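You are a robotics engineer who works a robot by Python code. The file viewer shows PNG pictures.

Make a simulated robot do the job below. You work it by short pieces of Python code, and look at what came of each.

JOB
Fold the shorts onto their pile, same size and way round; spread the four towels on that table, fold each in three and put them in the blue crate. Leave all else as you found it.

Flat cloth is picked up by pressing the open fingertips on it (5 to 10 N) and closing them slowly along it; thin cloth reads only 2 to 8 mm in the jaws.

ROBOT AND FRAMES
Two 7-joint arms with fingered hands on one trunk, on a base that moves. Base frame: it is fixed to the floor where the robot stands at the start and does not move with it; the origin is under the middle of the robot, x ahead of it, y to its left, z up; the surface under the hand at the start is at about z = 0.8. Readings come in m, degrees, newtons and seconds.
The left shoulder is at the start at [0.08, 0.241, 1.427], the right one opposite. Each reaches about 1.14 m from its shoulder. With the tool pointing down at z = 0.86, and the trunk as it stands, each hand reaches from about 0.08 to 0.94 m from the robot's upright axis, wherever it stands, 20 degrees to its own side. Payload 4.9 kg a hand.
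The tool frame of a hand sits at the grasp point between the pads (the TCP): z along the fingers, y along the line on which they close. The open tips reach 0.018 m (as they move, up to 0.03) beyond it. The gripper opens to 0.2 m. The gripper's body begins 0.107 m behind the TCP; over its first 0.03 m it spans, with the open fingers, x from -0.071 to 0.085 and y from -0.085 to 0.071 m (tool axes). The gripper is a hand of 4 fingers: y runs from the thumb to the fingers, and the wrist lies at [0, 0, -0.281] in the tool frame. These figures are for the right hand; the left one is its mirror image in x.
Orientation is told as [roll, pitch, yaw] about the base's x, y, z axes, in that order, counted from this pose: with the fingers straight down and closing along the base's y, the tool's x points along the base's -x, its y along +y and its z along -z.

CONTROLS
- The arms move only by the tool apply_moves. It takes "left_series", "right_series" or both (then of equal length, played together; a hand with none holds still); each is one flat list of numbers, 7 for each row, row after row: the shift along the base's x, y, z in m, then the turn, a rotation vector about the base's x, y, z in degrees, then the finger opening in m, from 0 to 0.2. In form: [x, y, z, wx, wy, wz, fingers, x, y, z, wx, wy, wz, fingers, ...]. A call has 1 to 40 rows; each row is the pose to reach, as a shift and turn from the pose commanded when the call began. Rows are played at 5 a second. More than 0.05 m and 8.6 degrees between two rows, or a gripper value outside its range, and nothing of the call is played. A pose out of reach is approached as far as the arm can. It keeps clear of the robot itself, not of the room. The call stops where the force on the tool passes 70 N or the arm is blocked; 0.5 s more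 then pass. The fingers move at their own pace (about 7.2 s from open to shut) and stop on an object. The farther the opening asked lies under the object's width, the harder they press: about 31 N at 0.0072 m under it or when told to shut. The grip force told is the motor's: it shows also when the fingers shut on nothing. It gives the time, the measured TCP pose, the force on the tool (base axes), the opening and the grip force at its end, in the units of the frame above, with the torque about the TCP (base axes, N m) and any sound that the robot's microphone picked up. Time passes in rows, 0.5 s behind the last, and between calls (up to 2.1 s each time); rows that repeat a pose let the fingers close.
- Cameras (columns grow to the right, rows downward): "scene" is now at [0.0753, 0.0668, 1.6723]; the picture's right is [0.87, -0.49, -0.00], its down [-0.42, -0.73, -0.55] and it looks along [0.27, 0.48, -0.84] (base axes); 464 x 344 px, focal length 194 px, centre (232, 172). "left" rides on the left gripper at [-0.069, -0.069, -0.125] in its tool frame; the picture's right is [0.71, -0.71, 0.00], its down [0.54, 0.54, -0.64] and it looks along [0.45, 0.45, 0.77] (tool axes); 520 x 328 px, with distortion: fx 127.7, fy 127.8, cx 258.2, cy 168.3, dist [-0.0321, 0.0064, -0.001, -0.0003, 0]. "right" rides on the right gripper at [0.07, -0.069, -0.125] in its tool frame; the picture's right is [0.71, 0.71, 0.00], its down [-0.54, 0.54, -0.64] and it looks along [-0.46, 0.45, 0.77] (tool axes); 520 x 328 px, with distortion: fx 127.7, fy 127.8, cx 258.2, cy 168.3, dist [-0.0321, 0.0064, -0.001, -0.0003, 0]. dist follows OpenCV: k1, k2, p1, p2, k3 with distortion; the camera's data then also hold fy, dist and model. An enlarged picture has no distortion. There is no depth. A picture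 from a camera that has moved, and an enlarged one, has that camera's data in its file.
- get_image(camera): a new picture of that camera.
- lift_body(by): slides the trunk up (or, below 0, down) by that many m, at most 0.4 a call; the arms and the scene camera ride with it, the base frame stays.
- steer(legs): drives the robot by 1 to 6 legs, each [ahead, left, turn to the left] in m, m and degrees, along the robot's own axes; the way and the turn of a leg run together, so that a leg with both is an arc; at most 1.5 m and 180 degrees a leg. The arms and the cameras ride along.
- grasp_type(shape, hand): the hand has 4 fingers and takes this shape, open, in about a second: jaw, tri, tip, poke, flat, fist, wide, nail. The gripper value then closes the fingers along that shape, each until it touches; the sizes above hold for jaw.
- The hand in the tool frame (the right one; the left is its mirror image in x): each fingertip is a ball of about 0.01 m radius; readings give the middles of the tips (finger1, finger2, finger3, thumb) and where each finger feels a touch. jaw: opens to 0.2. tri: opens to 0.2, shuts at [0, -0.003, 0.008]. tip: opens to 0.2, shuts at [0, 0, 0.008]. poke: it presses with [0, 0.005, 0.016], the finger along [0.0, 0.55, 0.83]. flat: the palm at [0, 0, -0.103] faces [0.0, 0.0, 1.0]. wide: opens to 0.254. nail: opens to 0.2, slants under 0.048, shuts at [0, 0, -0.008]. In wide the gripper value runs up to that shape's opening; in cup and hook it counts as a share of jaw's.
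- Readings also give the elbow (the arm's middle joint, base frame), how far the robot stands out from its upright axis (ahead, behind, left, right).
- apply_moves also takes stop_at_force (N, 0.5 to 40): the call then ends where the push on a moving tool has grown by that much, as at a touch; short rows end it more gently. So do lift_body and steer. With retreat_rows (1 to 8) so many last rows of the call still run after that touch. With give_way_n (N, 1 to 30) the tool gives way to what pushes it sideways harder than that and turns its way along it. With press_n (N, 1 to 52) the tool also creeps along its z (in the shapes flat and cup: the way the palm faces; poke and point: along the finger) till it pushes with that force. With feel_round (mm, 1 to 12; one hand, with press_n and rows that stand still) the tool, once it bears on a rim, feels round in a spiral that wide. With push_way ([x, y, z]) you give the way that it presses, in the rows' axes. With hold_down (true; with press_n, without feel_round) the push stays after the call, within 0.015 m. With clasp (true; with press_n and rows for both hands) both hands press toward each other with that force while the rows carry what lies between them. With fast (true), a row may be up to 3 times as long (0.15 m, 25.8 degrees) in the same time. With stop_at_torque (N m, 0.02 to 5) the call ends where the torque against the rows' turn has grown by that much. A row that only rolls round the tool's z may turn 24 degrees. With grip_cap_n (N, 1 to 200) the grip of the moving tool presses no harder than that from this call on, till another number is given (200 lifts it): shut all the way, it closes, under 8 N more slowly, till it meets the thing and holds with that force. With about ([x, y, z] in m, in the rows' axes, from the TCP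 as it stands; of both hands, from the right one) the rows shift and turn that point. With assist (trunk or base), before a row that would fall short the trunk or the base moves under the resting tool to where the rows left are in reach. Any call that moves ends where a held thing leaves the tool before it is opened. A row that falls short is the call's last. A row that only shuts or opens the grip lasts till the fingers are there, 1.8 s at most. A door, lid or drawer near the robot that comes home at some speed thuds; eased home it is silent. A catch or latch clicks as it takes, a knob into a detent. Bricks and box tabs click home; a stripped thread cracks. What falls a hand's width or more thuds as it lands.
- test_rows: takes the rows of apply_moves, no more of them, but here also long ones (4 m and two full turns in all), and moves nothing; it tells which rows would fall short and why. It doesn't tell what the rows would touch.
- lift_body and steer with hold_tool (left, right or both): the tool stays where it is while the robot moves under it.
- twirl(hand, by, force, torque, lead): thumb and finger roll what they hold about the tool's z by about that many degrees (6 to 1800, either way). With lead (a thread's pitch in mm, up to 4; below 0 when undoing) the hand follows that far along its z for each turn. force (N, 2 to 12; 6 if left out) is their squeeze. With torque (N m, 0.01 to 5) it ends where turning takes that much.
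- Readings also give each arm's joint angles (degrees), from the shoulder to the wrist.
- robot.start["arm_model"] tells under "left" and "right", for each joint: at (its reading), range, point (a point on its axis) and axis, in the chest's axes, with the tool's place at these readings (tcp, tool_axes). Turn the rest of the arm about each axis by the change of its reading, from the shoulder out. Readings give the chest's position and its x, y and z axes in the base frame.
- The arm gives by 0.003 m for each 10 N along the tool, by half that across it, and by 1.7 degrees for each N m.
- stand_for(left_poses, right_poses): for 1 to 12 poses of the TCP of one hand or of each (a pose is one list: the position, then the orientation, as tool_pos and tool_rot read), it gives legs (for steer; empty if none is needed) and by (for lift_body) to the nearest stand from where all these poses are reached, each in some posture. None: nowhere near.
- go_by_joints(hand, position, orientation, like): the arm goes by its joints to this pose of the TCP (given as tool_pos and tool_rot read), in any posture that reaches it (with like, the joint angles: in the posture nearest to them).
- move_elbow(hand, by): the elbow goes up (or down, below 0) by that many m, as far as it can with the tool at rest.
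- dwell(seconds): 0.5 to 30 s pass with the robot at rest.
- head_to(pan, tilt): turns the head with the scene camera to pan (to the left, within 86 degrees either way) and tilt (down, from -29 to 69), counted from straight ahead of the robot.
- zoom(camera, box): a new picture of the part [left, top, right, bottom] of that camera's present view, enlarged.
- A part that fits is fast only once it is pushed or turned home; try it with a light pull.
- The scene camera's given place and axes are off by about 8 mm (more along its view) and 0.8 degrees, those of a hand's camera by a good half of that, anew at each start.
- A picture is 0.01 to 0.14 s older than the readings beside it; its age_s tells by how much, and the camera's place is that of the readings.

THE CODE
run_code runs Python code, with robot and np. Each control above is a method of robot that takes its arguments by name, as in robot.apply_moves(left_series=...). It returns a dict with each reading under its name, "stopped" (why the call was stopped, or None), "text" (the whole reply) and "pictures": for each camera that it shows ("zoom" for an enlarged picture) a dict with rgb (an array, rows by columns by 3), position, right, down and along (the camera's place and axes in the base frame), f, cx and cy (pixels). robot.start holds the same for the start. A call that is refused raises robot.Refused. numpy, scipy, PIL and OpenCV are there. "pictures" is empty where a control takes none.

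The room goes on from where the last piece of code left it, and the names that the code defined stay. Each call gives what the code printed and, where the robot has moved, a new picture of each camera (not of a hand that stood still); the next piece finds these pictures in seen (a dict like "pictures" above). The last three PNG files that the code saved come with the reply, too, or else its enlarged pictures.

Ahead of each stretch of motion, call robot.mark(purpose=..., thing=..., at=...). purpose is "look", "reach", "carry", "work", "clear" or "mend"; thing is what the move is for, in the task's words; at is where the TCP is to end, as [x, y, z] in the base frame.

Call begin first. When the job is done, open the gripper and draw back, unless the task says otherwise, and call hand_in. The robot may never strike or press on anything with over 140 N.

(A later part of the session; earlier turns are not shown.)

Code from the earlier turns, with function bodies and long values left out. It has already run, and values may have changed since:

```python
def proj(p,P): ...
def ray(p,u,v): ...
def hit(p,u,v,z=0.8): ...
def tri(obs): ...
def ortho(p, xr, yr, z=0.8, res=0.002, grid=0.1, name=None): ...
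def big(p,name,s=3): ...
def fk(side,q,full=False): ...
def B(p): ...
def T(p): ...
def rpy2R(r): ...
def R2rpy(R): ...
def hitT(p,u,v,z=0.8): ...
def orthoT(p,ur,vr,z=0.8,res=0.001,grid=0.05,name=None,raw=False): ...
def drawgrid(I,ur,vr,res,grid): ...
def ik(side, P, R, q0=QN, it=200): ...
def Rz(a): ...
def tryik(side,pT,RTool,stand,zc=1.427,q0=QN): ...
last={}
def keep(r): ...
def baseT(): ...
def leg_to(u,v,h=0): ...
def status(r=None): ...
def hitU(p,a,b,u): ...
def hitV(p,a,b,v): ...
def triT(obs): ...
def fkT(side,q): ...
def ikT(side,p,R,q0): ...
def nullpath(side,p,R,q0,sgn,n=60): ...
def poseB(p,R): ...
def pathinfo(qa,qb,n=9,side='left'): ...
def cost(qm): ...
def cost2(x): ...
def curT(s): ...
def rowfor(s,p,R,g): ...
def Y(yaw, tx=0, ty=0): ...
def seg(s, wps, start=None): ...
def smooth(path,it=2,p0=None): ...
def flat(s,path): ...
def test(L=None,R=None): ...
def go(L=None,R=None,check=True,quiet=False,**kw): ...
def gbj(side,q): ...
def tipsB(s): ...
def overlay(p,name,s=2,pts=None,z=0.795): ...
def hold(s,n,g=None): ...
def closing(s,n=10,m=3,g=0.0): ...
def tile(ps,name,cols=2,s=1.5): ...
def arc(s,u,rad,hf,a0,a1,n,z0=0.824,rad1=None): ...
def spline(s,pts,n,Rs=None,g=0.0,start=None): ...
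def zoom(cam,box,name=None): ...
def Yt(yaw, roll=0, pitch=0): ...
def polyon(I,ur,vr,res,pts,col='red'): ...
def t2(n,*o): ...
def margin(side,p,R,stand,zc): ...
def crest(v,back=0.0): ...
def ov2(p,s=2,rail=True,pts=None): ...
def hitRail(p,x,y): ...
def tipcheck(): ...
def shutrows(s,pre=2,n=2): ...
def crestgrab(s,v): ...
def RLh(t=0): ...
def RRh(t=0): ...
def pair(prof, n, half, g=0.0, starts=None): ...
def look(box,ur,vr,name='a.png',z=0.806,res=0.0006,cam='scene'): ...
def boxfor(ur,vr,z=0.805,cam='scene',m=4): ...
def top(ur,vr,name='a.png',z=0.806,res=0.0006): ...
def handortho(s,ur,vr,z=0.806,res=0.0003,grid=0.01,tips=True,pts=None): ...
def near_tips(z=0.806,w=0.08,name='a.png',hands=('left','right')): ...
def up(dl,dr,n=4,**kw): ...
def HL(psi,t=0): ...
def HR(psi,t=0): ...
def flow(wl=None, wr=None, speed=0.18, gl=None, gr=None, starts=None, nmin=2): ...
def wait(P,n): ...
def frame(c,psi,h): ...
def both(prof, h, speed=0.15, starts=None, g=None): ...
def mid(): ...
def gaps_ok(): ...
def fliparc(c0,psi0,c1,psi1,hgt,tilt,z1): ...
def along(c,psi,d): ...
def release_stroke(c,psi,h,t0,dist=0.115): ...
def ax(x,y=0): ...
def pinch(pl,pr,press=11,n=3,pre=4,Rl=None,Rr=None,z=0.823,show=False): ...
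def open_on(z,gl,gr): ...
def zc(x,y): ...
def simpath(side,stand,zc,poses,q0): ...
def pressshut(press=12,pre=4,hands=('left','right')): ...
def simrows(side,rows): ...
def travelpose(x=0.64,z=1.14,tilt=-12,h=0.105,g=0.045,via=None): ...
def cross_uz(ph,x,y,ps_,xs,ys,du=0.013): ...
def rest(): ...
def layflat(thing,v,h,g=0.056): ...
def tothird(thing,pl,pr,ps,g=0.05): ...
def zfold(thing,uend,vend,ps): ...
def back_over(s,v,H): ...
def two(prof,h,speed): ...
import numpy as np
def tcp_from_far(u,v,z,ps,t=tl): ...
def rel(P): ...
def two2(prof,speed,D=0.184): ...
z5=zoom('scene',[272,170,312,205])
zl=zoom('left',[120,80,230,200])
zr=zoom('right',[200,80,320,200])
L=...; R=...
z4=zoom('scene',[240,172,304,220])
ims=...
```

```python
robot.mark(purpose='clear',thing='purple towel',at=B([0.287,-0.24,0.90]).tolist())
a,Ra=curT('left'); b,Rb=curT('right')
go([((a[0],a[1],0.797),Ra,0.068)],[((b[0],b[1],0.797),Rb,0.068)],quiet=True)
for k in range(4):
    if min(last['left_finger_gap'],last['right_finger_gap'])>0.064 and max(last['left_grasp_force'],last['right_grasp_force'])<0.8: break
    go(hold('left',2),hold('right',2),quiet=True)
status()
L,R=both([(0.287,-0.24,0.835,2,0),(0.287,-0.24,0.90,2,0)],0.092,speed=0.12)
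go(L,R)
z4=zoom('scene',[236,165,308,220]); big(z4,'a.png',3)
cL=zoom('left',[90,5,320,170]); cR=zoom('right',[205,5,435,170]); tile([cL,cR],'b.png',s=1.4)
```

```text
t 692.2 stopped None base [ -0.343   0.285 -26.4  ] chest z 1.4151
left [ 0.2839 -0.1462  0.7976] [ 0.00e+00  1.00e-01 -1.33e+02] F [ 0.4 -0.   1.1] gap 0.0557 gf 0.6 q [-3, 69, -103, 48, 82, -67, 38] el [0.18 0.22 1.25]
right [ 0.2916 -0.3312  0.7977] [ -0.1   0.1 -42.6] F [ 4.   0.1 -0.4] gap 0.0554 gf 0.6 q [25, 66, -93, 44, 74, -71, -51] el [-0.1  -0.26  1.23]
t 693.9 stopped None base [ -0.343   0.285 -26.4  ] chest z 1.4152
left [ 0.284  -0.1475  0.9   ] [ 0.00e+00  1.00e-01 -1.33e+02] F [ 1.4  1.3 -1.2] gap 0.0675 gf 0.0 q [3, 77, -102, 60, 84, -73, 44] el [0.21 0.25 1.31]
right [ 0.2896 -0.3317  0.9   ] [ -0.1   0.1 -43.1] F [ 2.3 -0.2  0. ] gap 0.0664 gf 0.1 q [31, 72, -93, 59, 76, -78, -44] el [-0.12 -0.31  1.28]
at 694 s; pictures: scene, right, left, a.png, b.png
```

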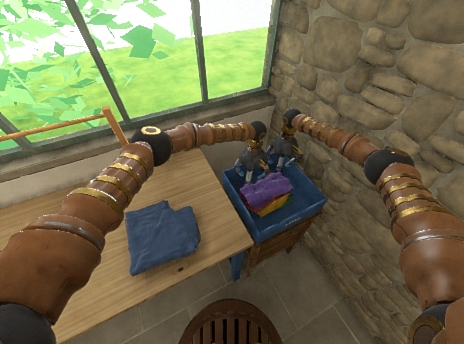

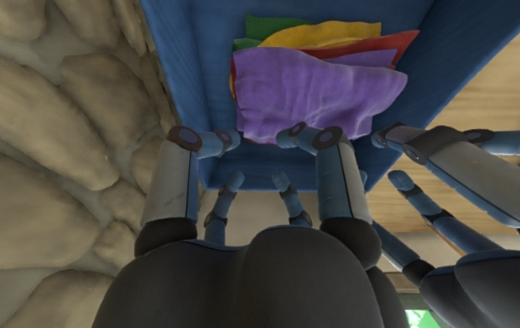

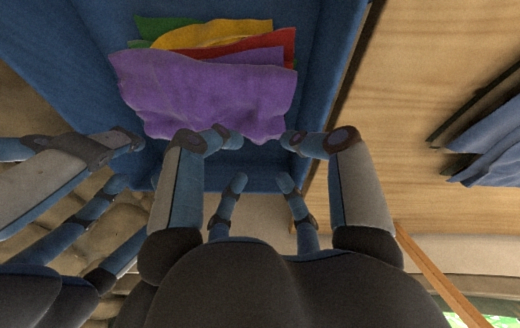

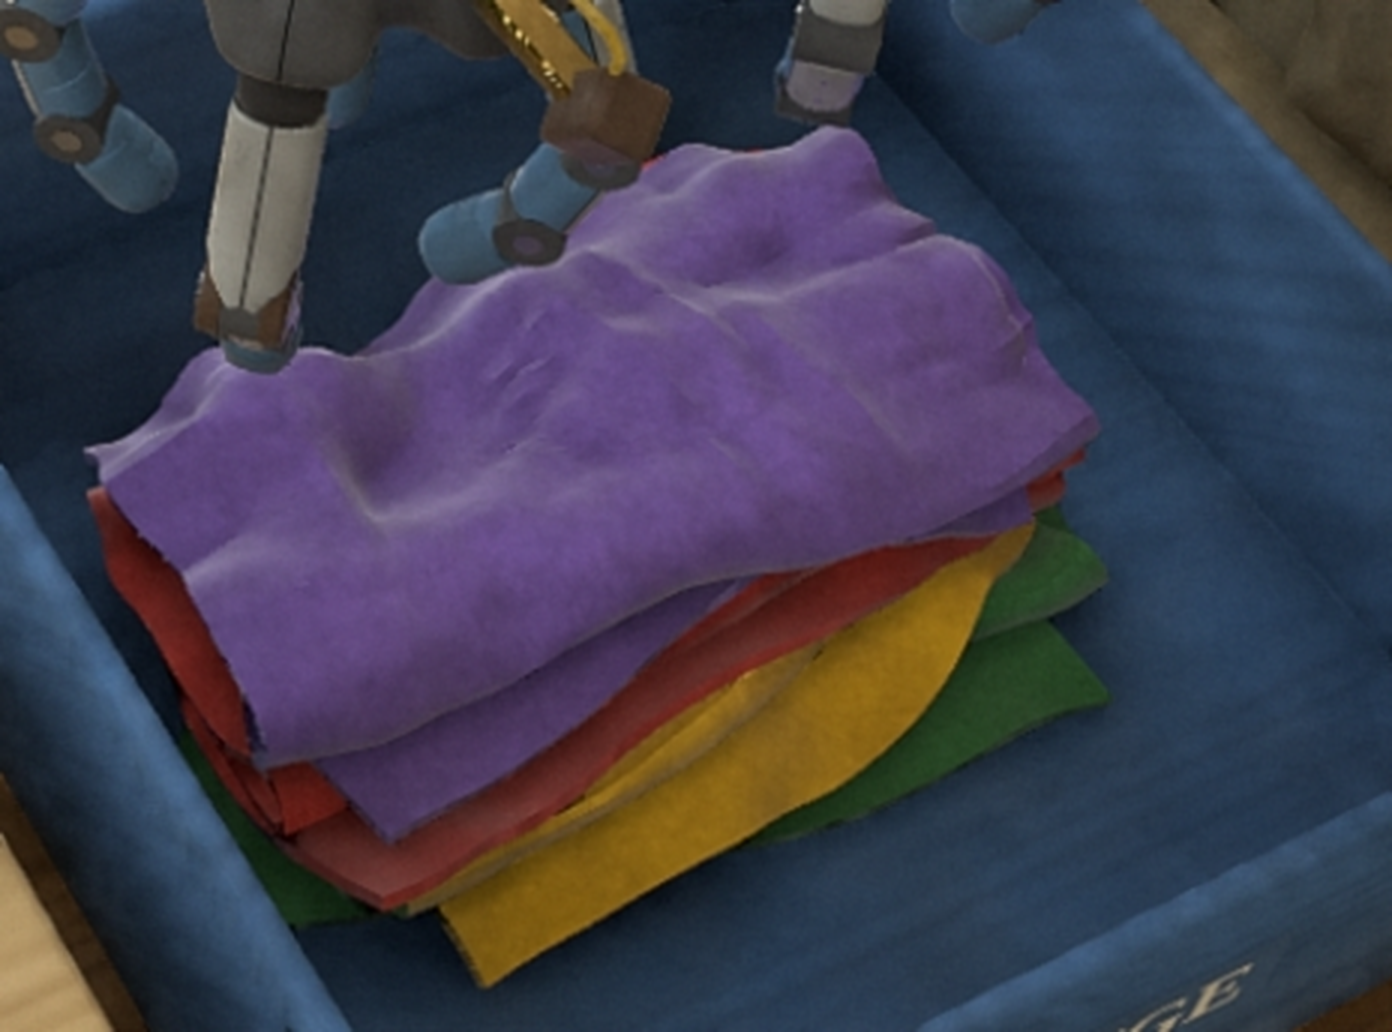

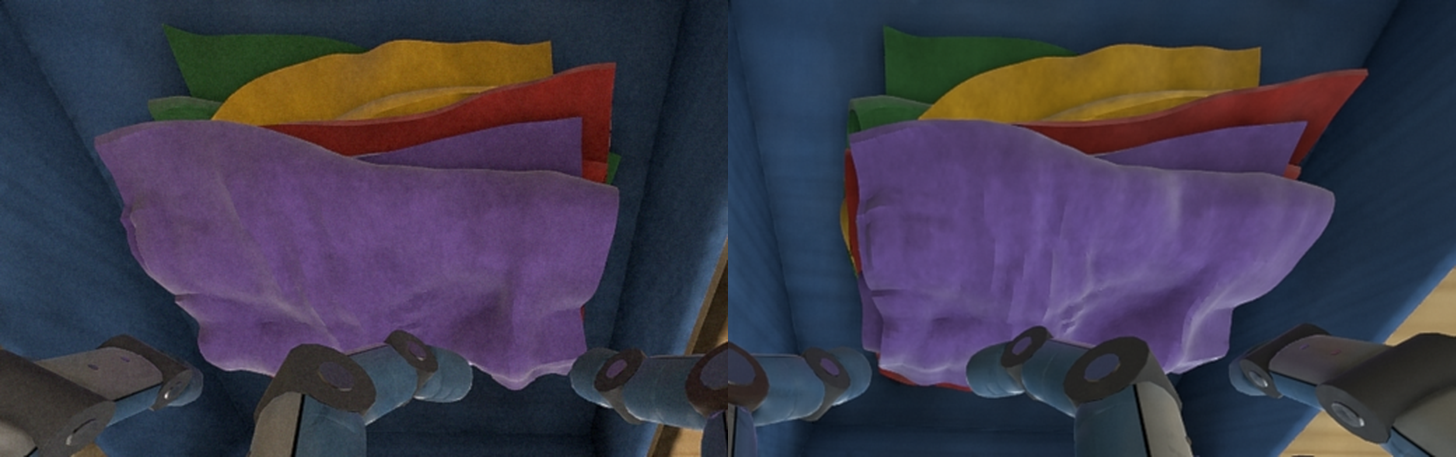

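```python
for nm,a,b in [('near R',(96,137),(848,138)),('near L',(619,190),(1333,198)),('hem L',(582,118),(1307,121)),('far L',(586,372),(1229,350)),('far R',(205,360),(888,368)),('mid',(505,290),(1170,290))]:
    print(nm,triT([(cL,a[0]/1.4,a[1]/1.4),(cR,(b[0]-728)/1.4,b[1]/1.4)]))
robot.mark(purpose='clear',thing='purple towel',at=B([0.20,0.02,1.15]).tolist())
L,R=travelpose(x=0.60,z=1.15,via=[(0.285,-0.22,0.98,-4,0,0.097)],g=0.07,h=0.125)
print(test(L,R))
go(L,R)
top((0.0,0.46),(-0.48,-0.02),'a.png',z=0.775,res=0.0005)
top((0.0,0.5),(0.1,0.6),'b.png',z=0.835,res=0.0006)
```

```text
near R (array([ 0.1815, -0.3727,  0.776 ]), array([0.0016, 0.0016]))
near L (array([ 0.1964, -0.0876,  0.7717]), array([0.0004, 0.0004]))
hem L (array([ 0.164 , -0.1113,  0.751 ]), array([0.001, 0.001]))
far L (array([ 0.2997, -0.0901,  0.7756]), array([0.0095, 0.0095]))
far R (array([ 0.2946, -0.352 ,  0.8098]), array([0.0013, 0.0013]))
mid (array([ 0.2535, -0.1533,  0.764 ]), array([0.0014, 0.0014]))
True
t 697.4 stopped None base [ -0.343   0.285 -26.4  ] chest z 1.4151
left [0.2494 0.1299 1.1496] [   8.4    8.1 -160.7] F [-0.1  0.9  1.1] gap 0.0692 gf 0.0 q [45, 98, -93, 125, 83, -81, 37] el [0.27 0.56 1.48]
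right [ 0.1386 -0.0938  1.1506] [  8.3  -8.3 -72.2] F [ 2.4 -0.3  0.8] gap 0.0678 gf 0.0 q [43, 83, -84, 125, 76, -97, 34] el [-0.19 -0.37  1.36]
at 697 s; pictures: scene, right, left, a.png, b.png
```

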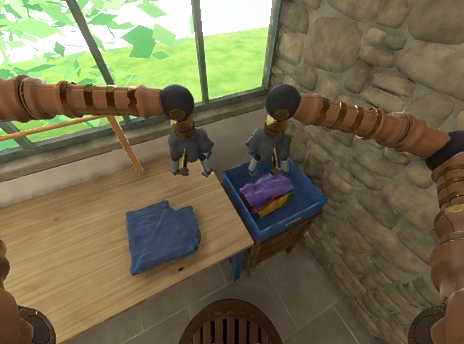

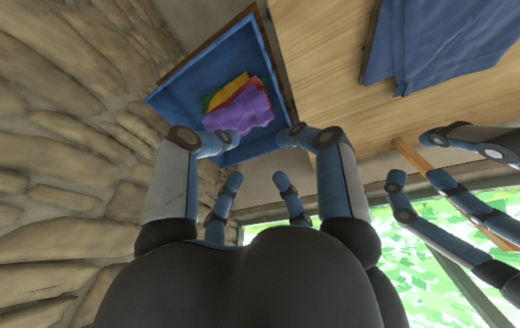

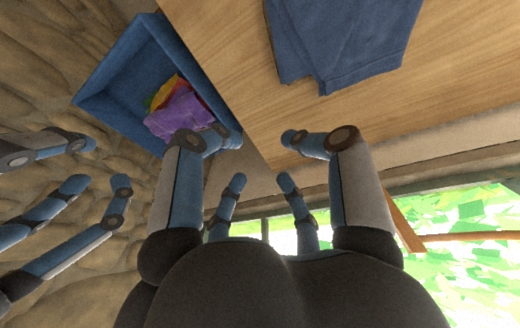

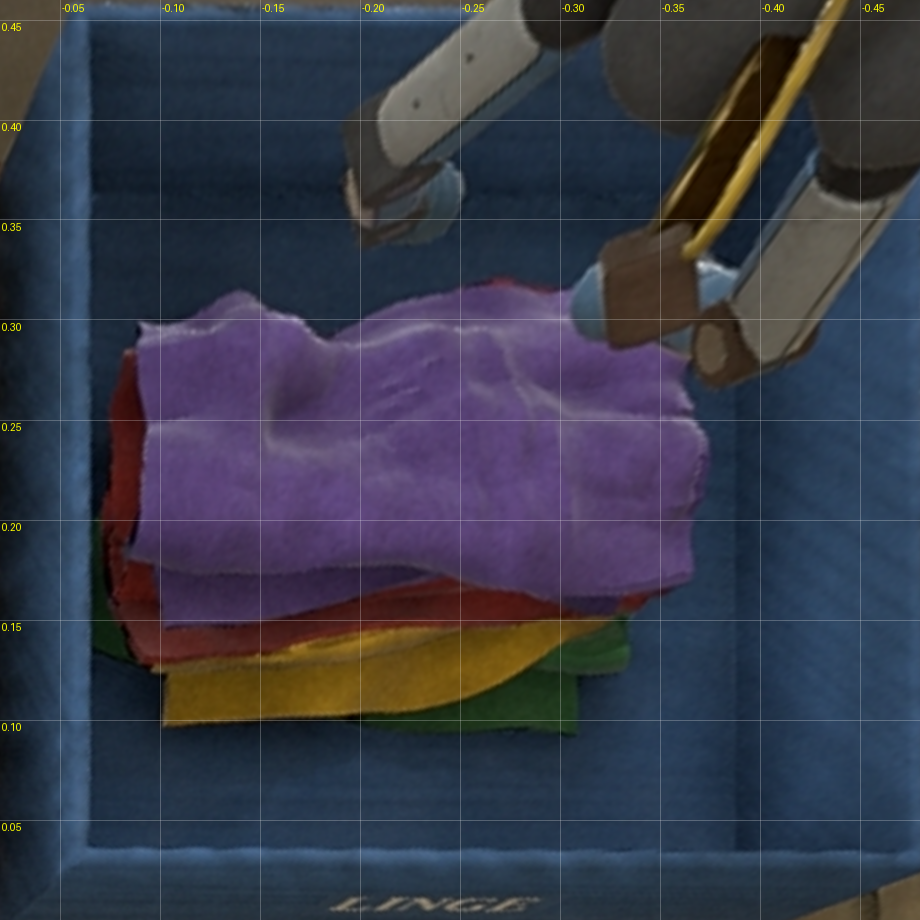

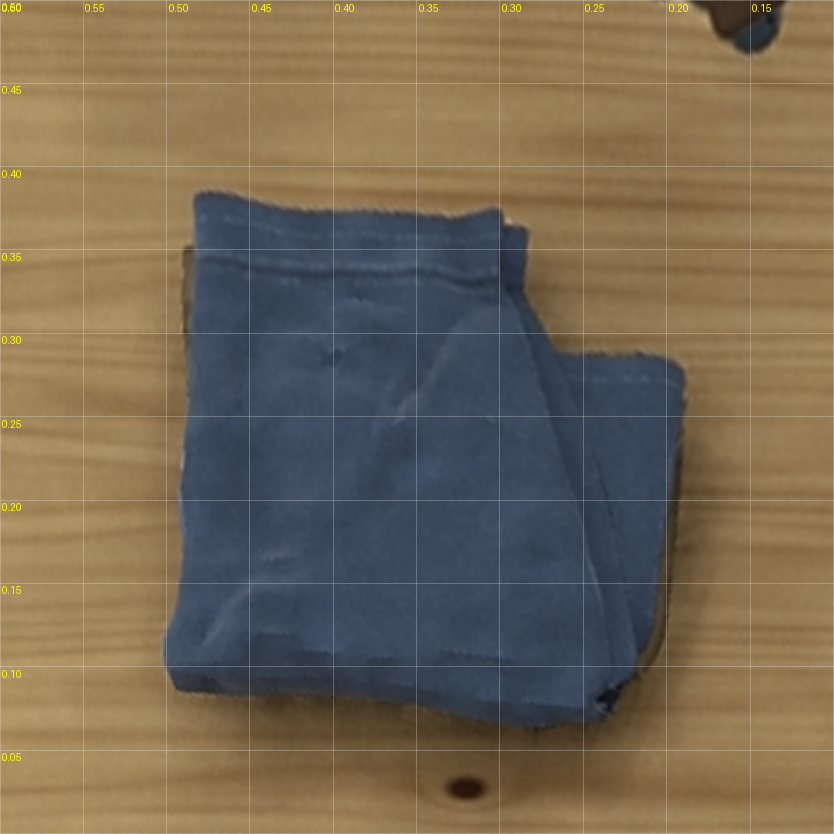

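```python
fR=zoom('right',[190,62,290,145]); fL=zoom('left',[130,65,230,148]); fS=zoom('scene',[232,166,300,218])
big(fR,'a.png',2); big(fL,'b.png',2); big(fS,'c.png',2)
```

```text
at 697 s; pictures: a.png, b.png, c.png
```

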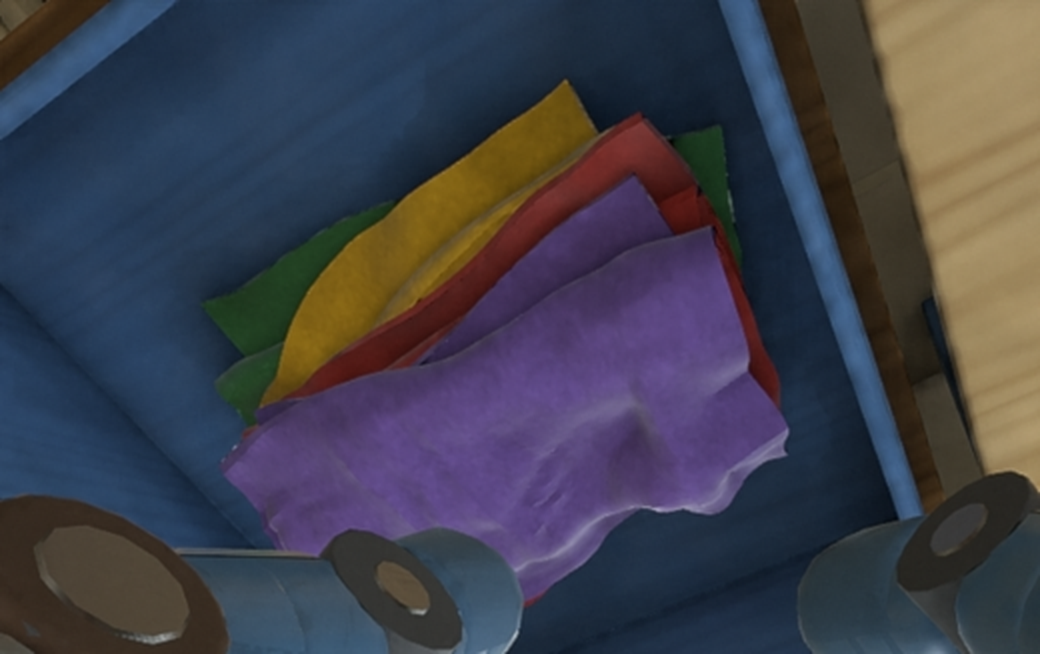

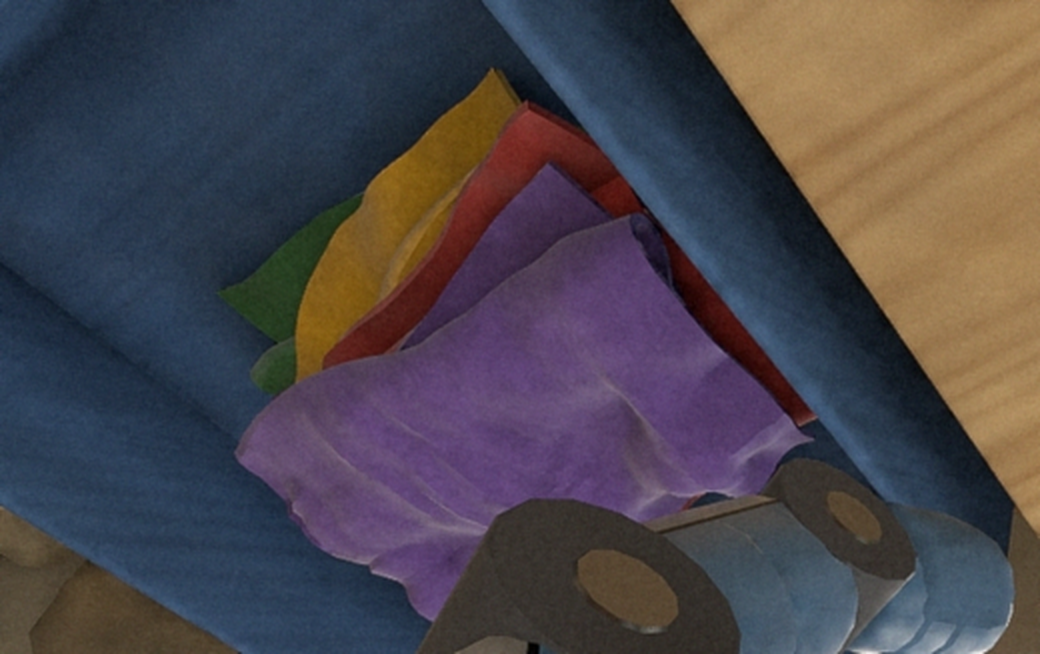

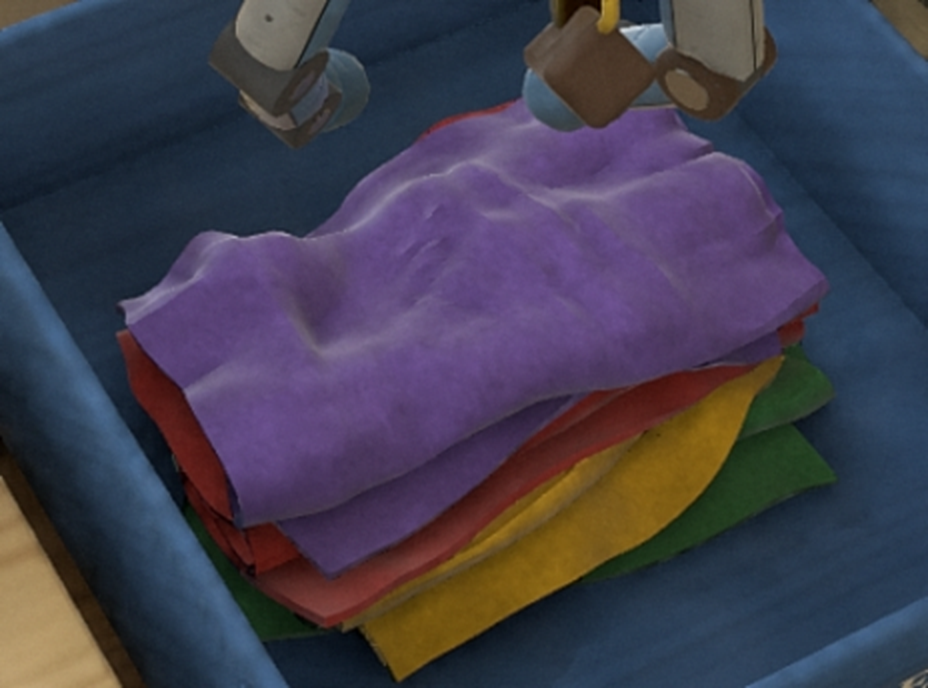

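Request:
hand_in()

```text
Handed in.
```

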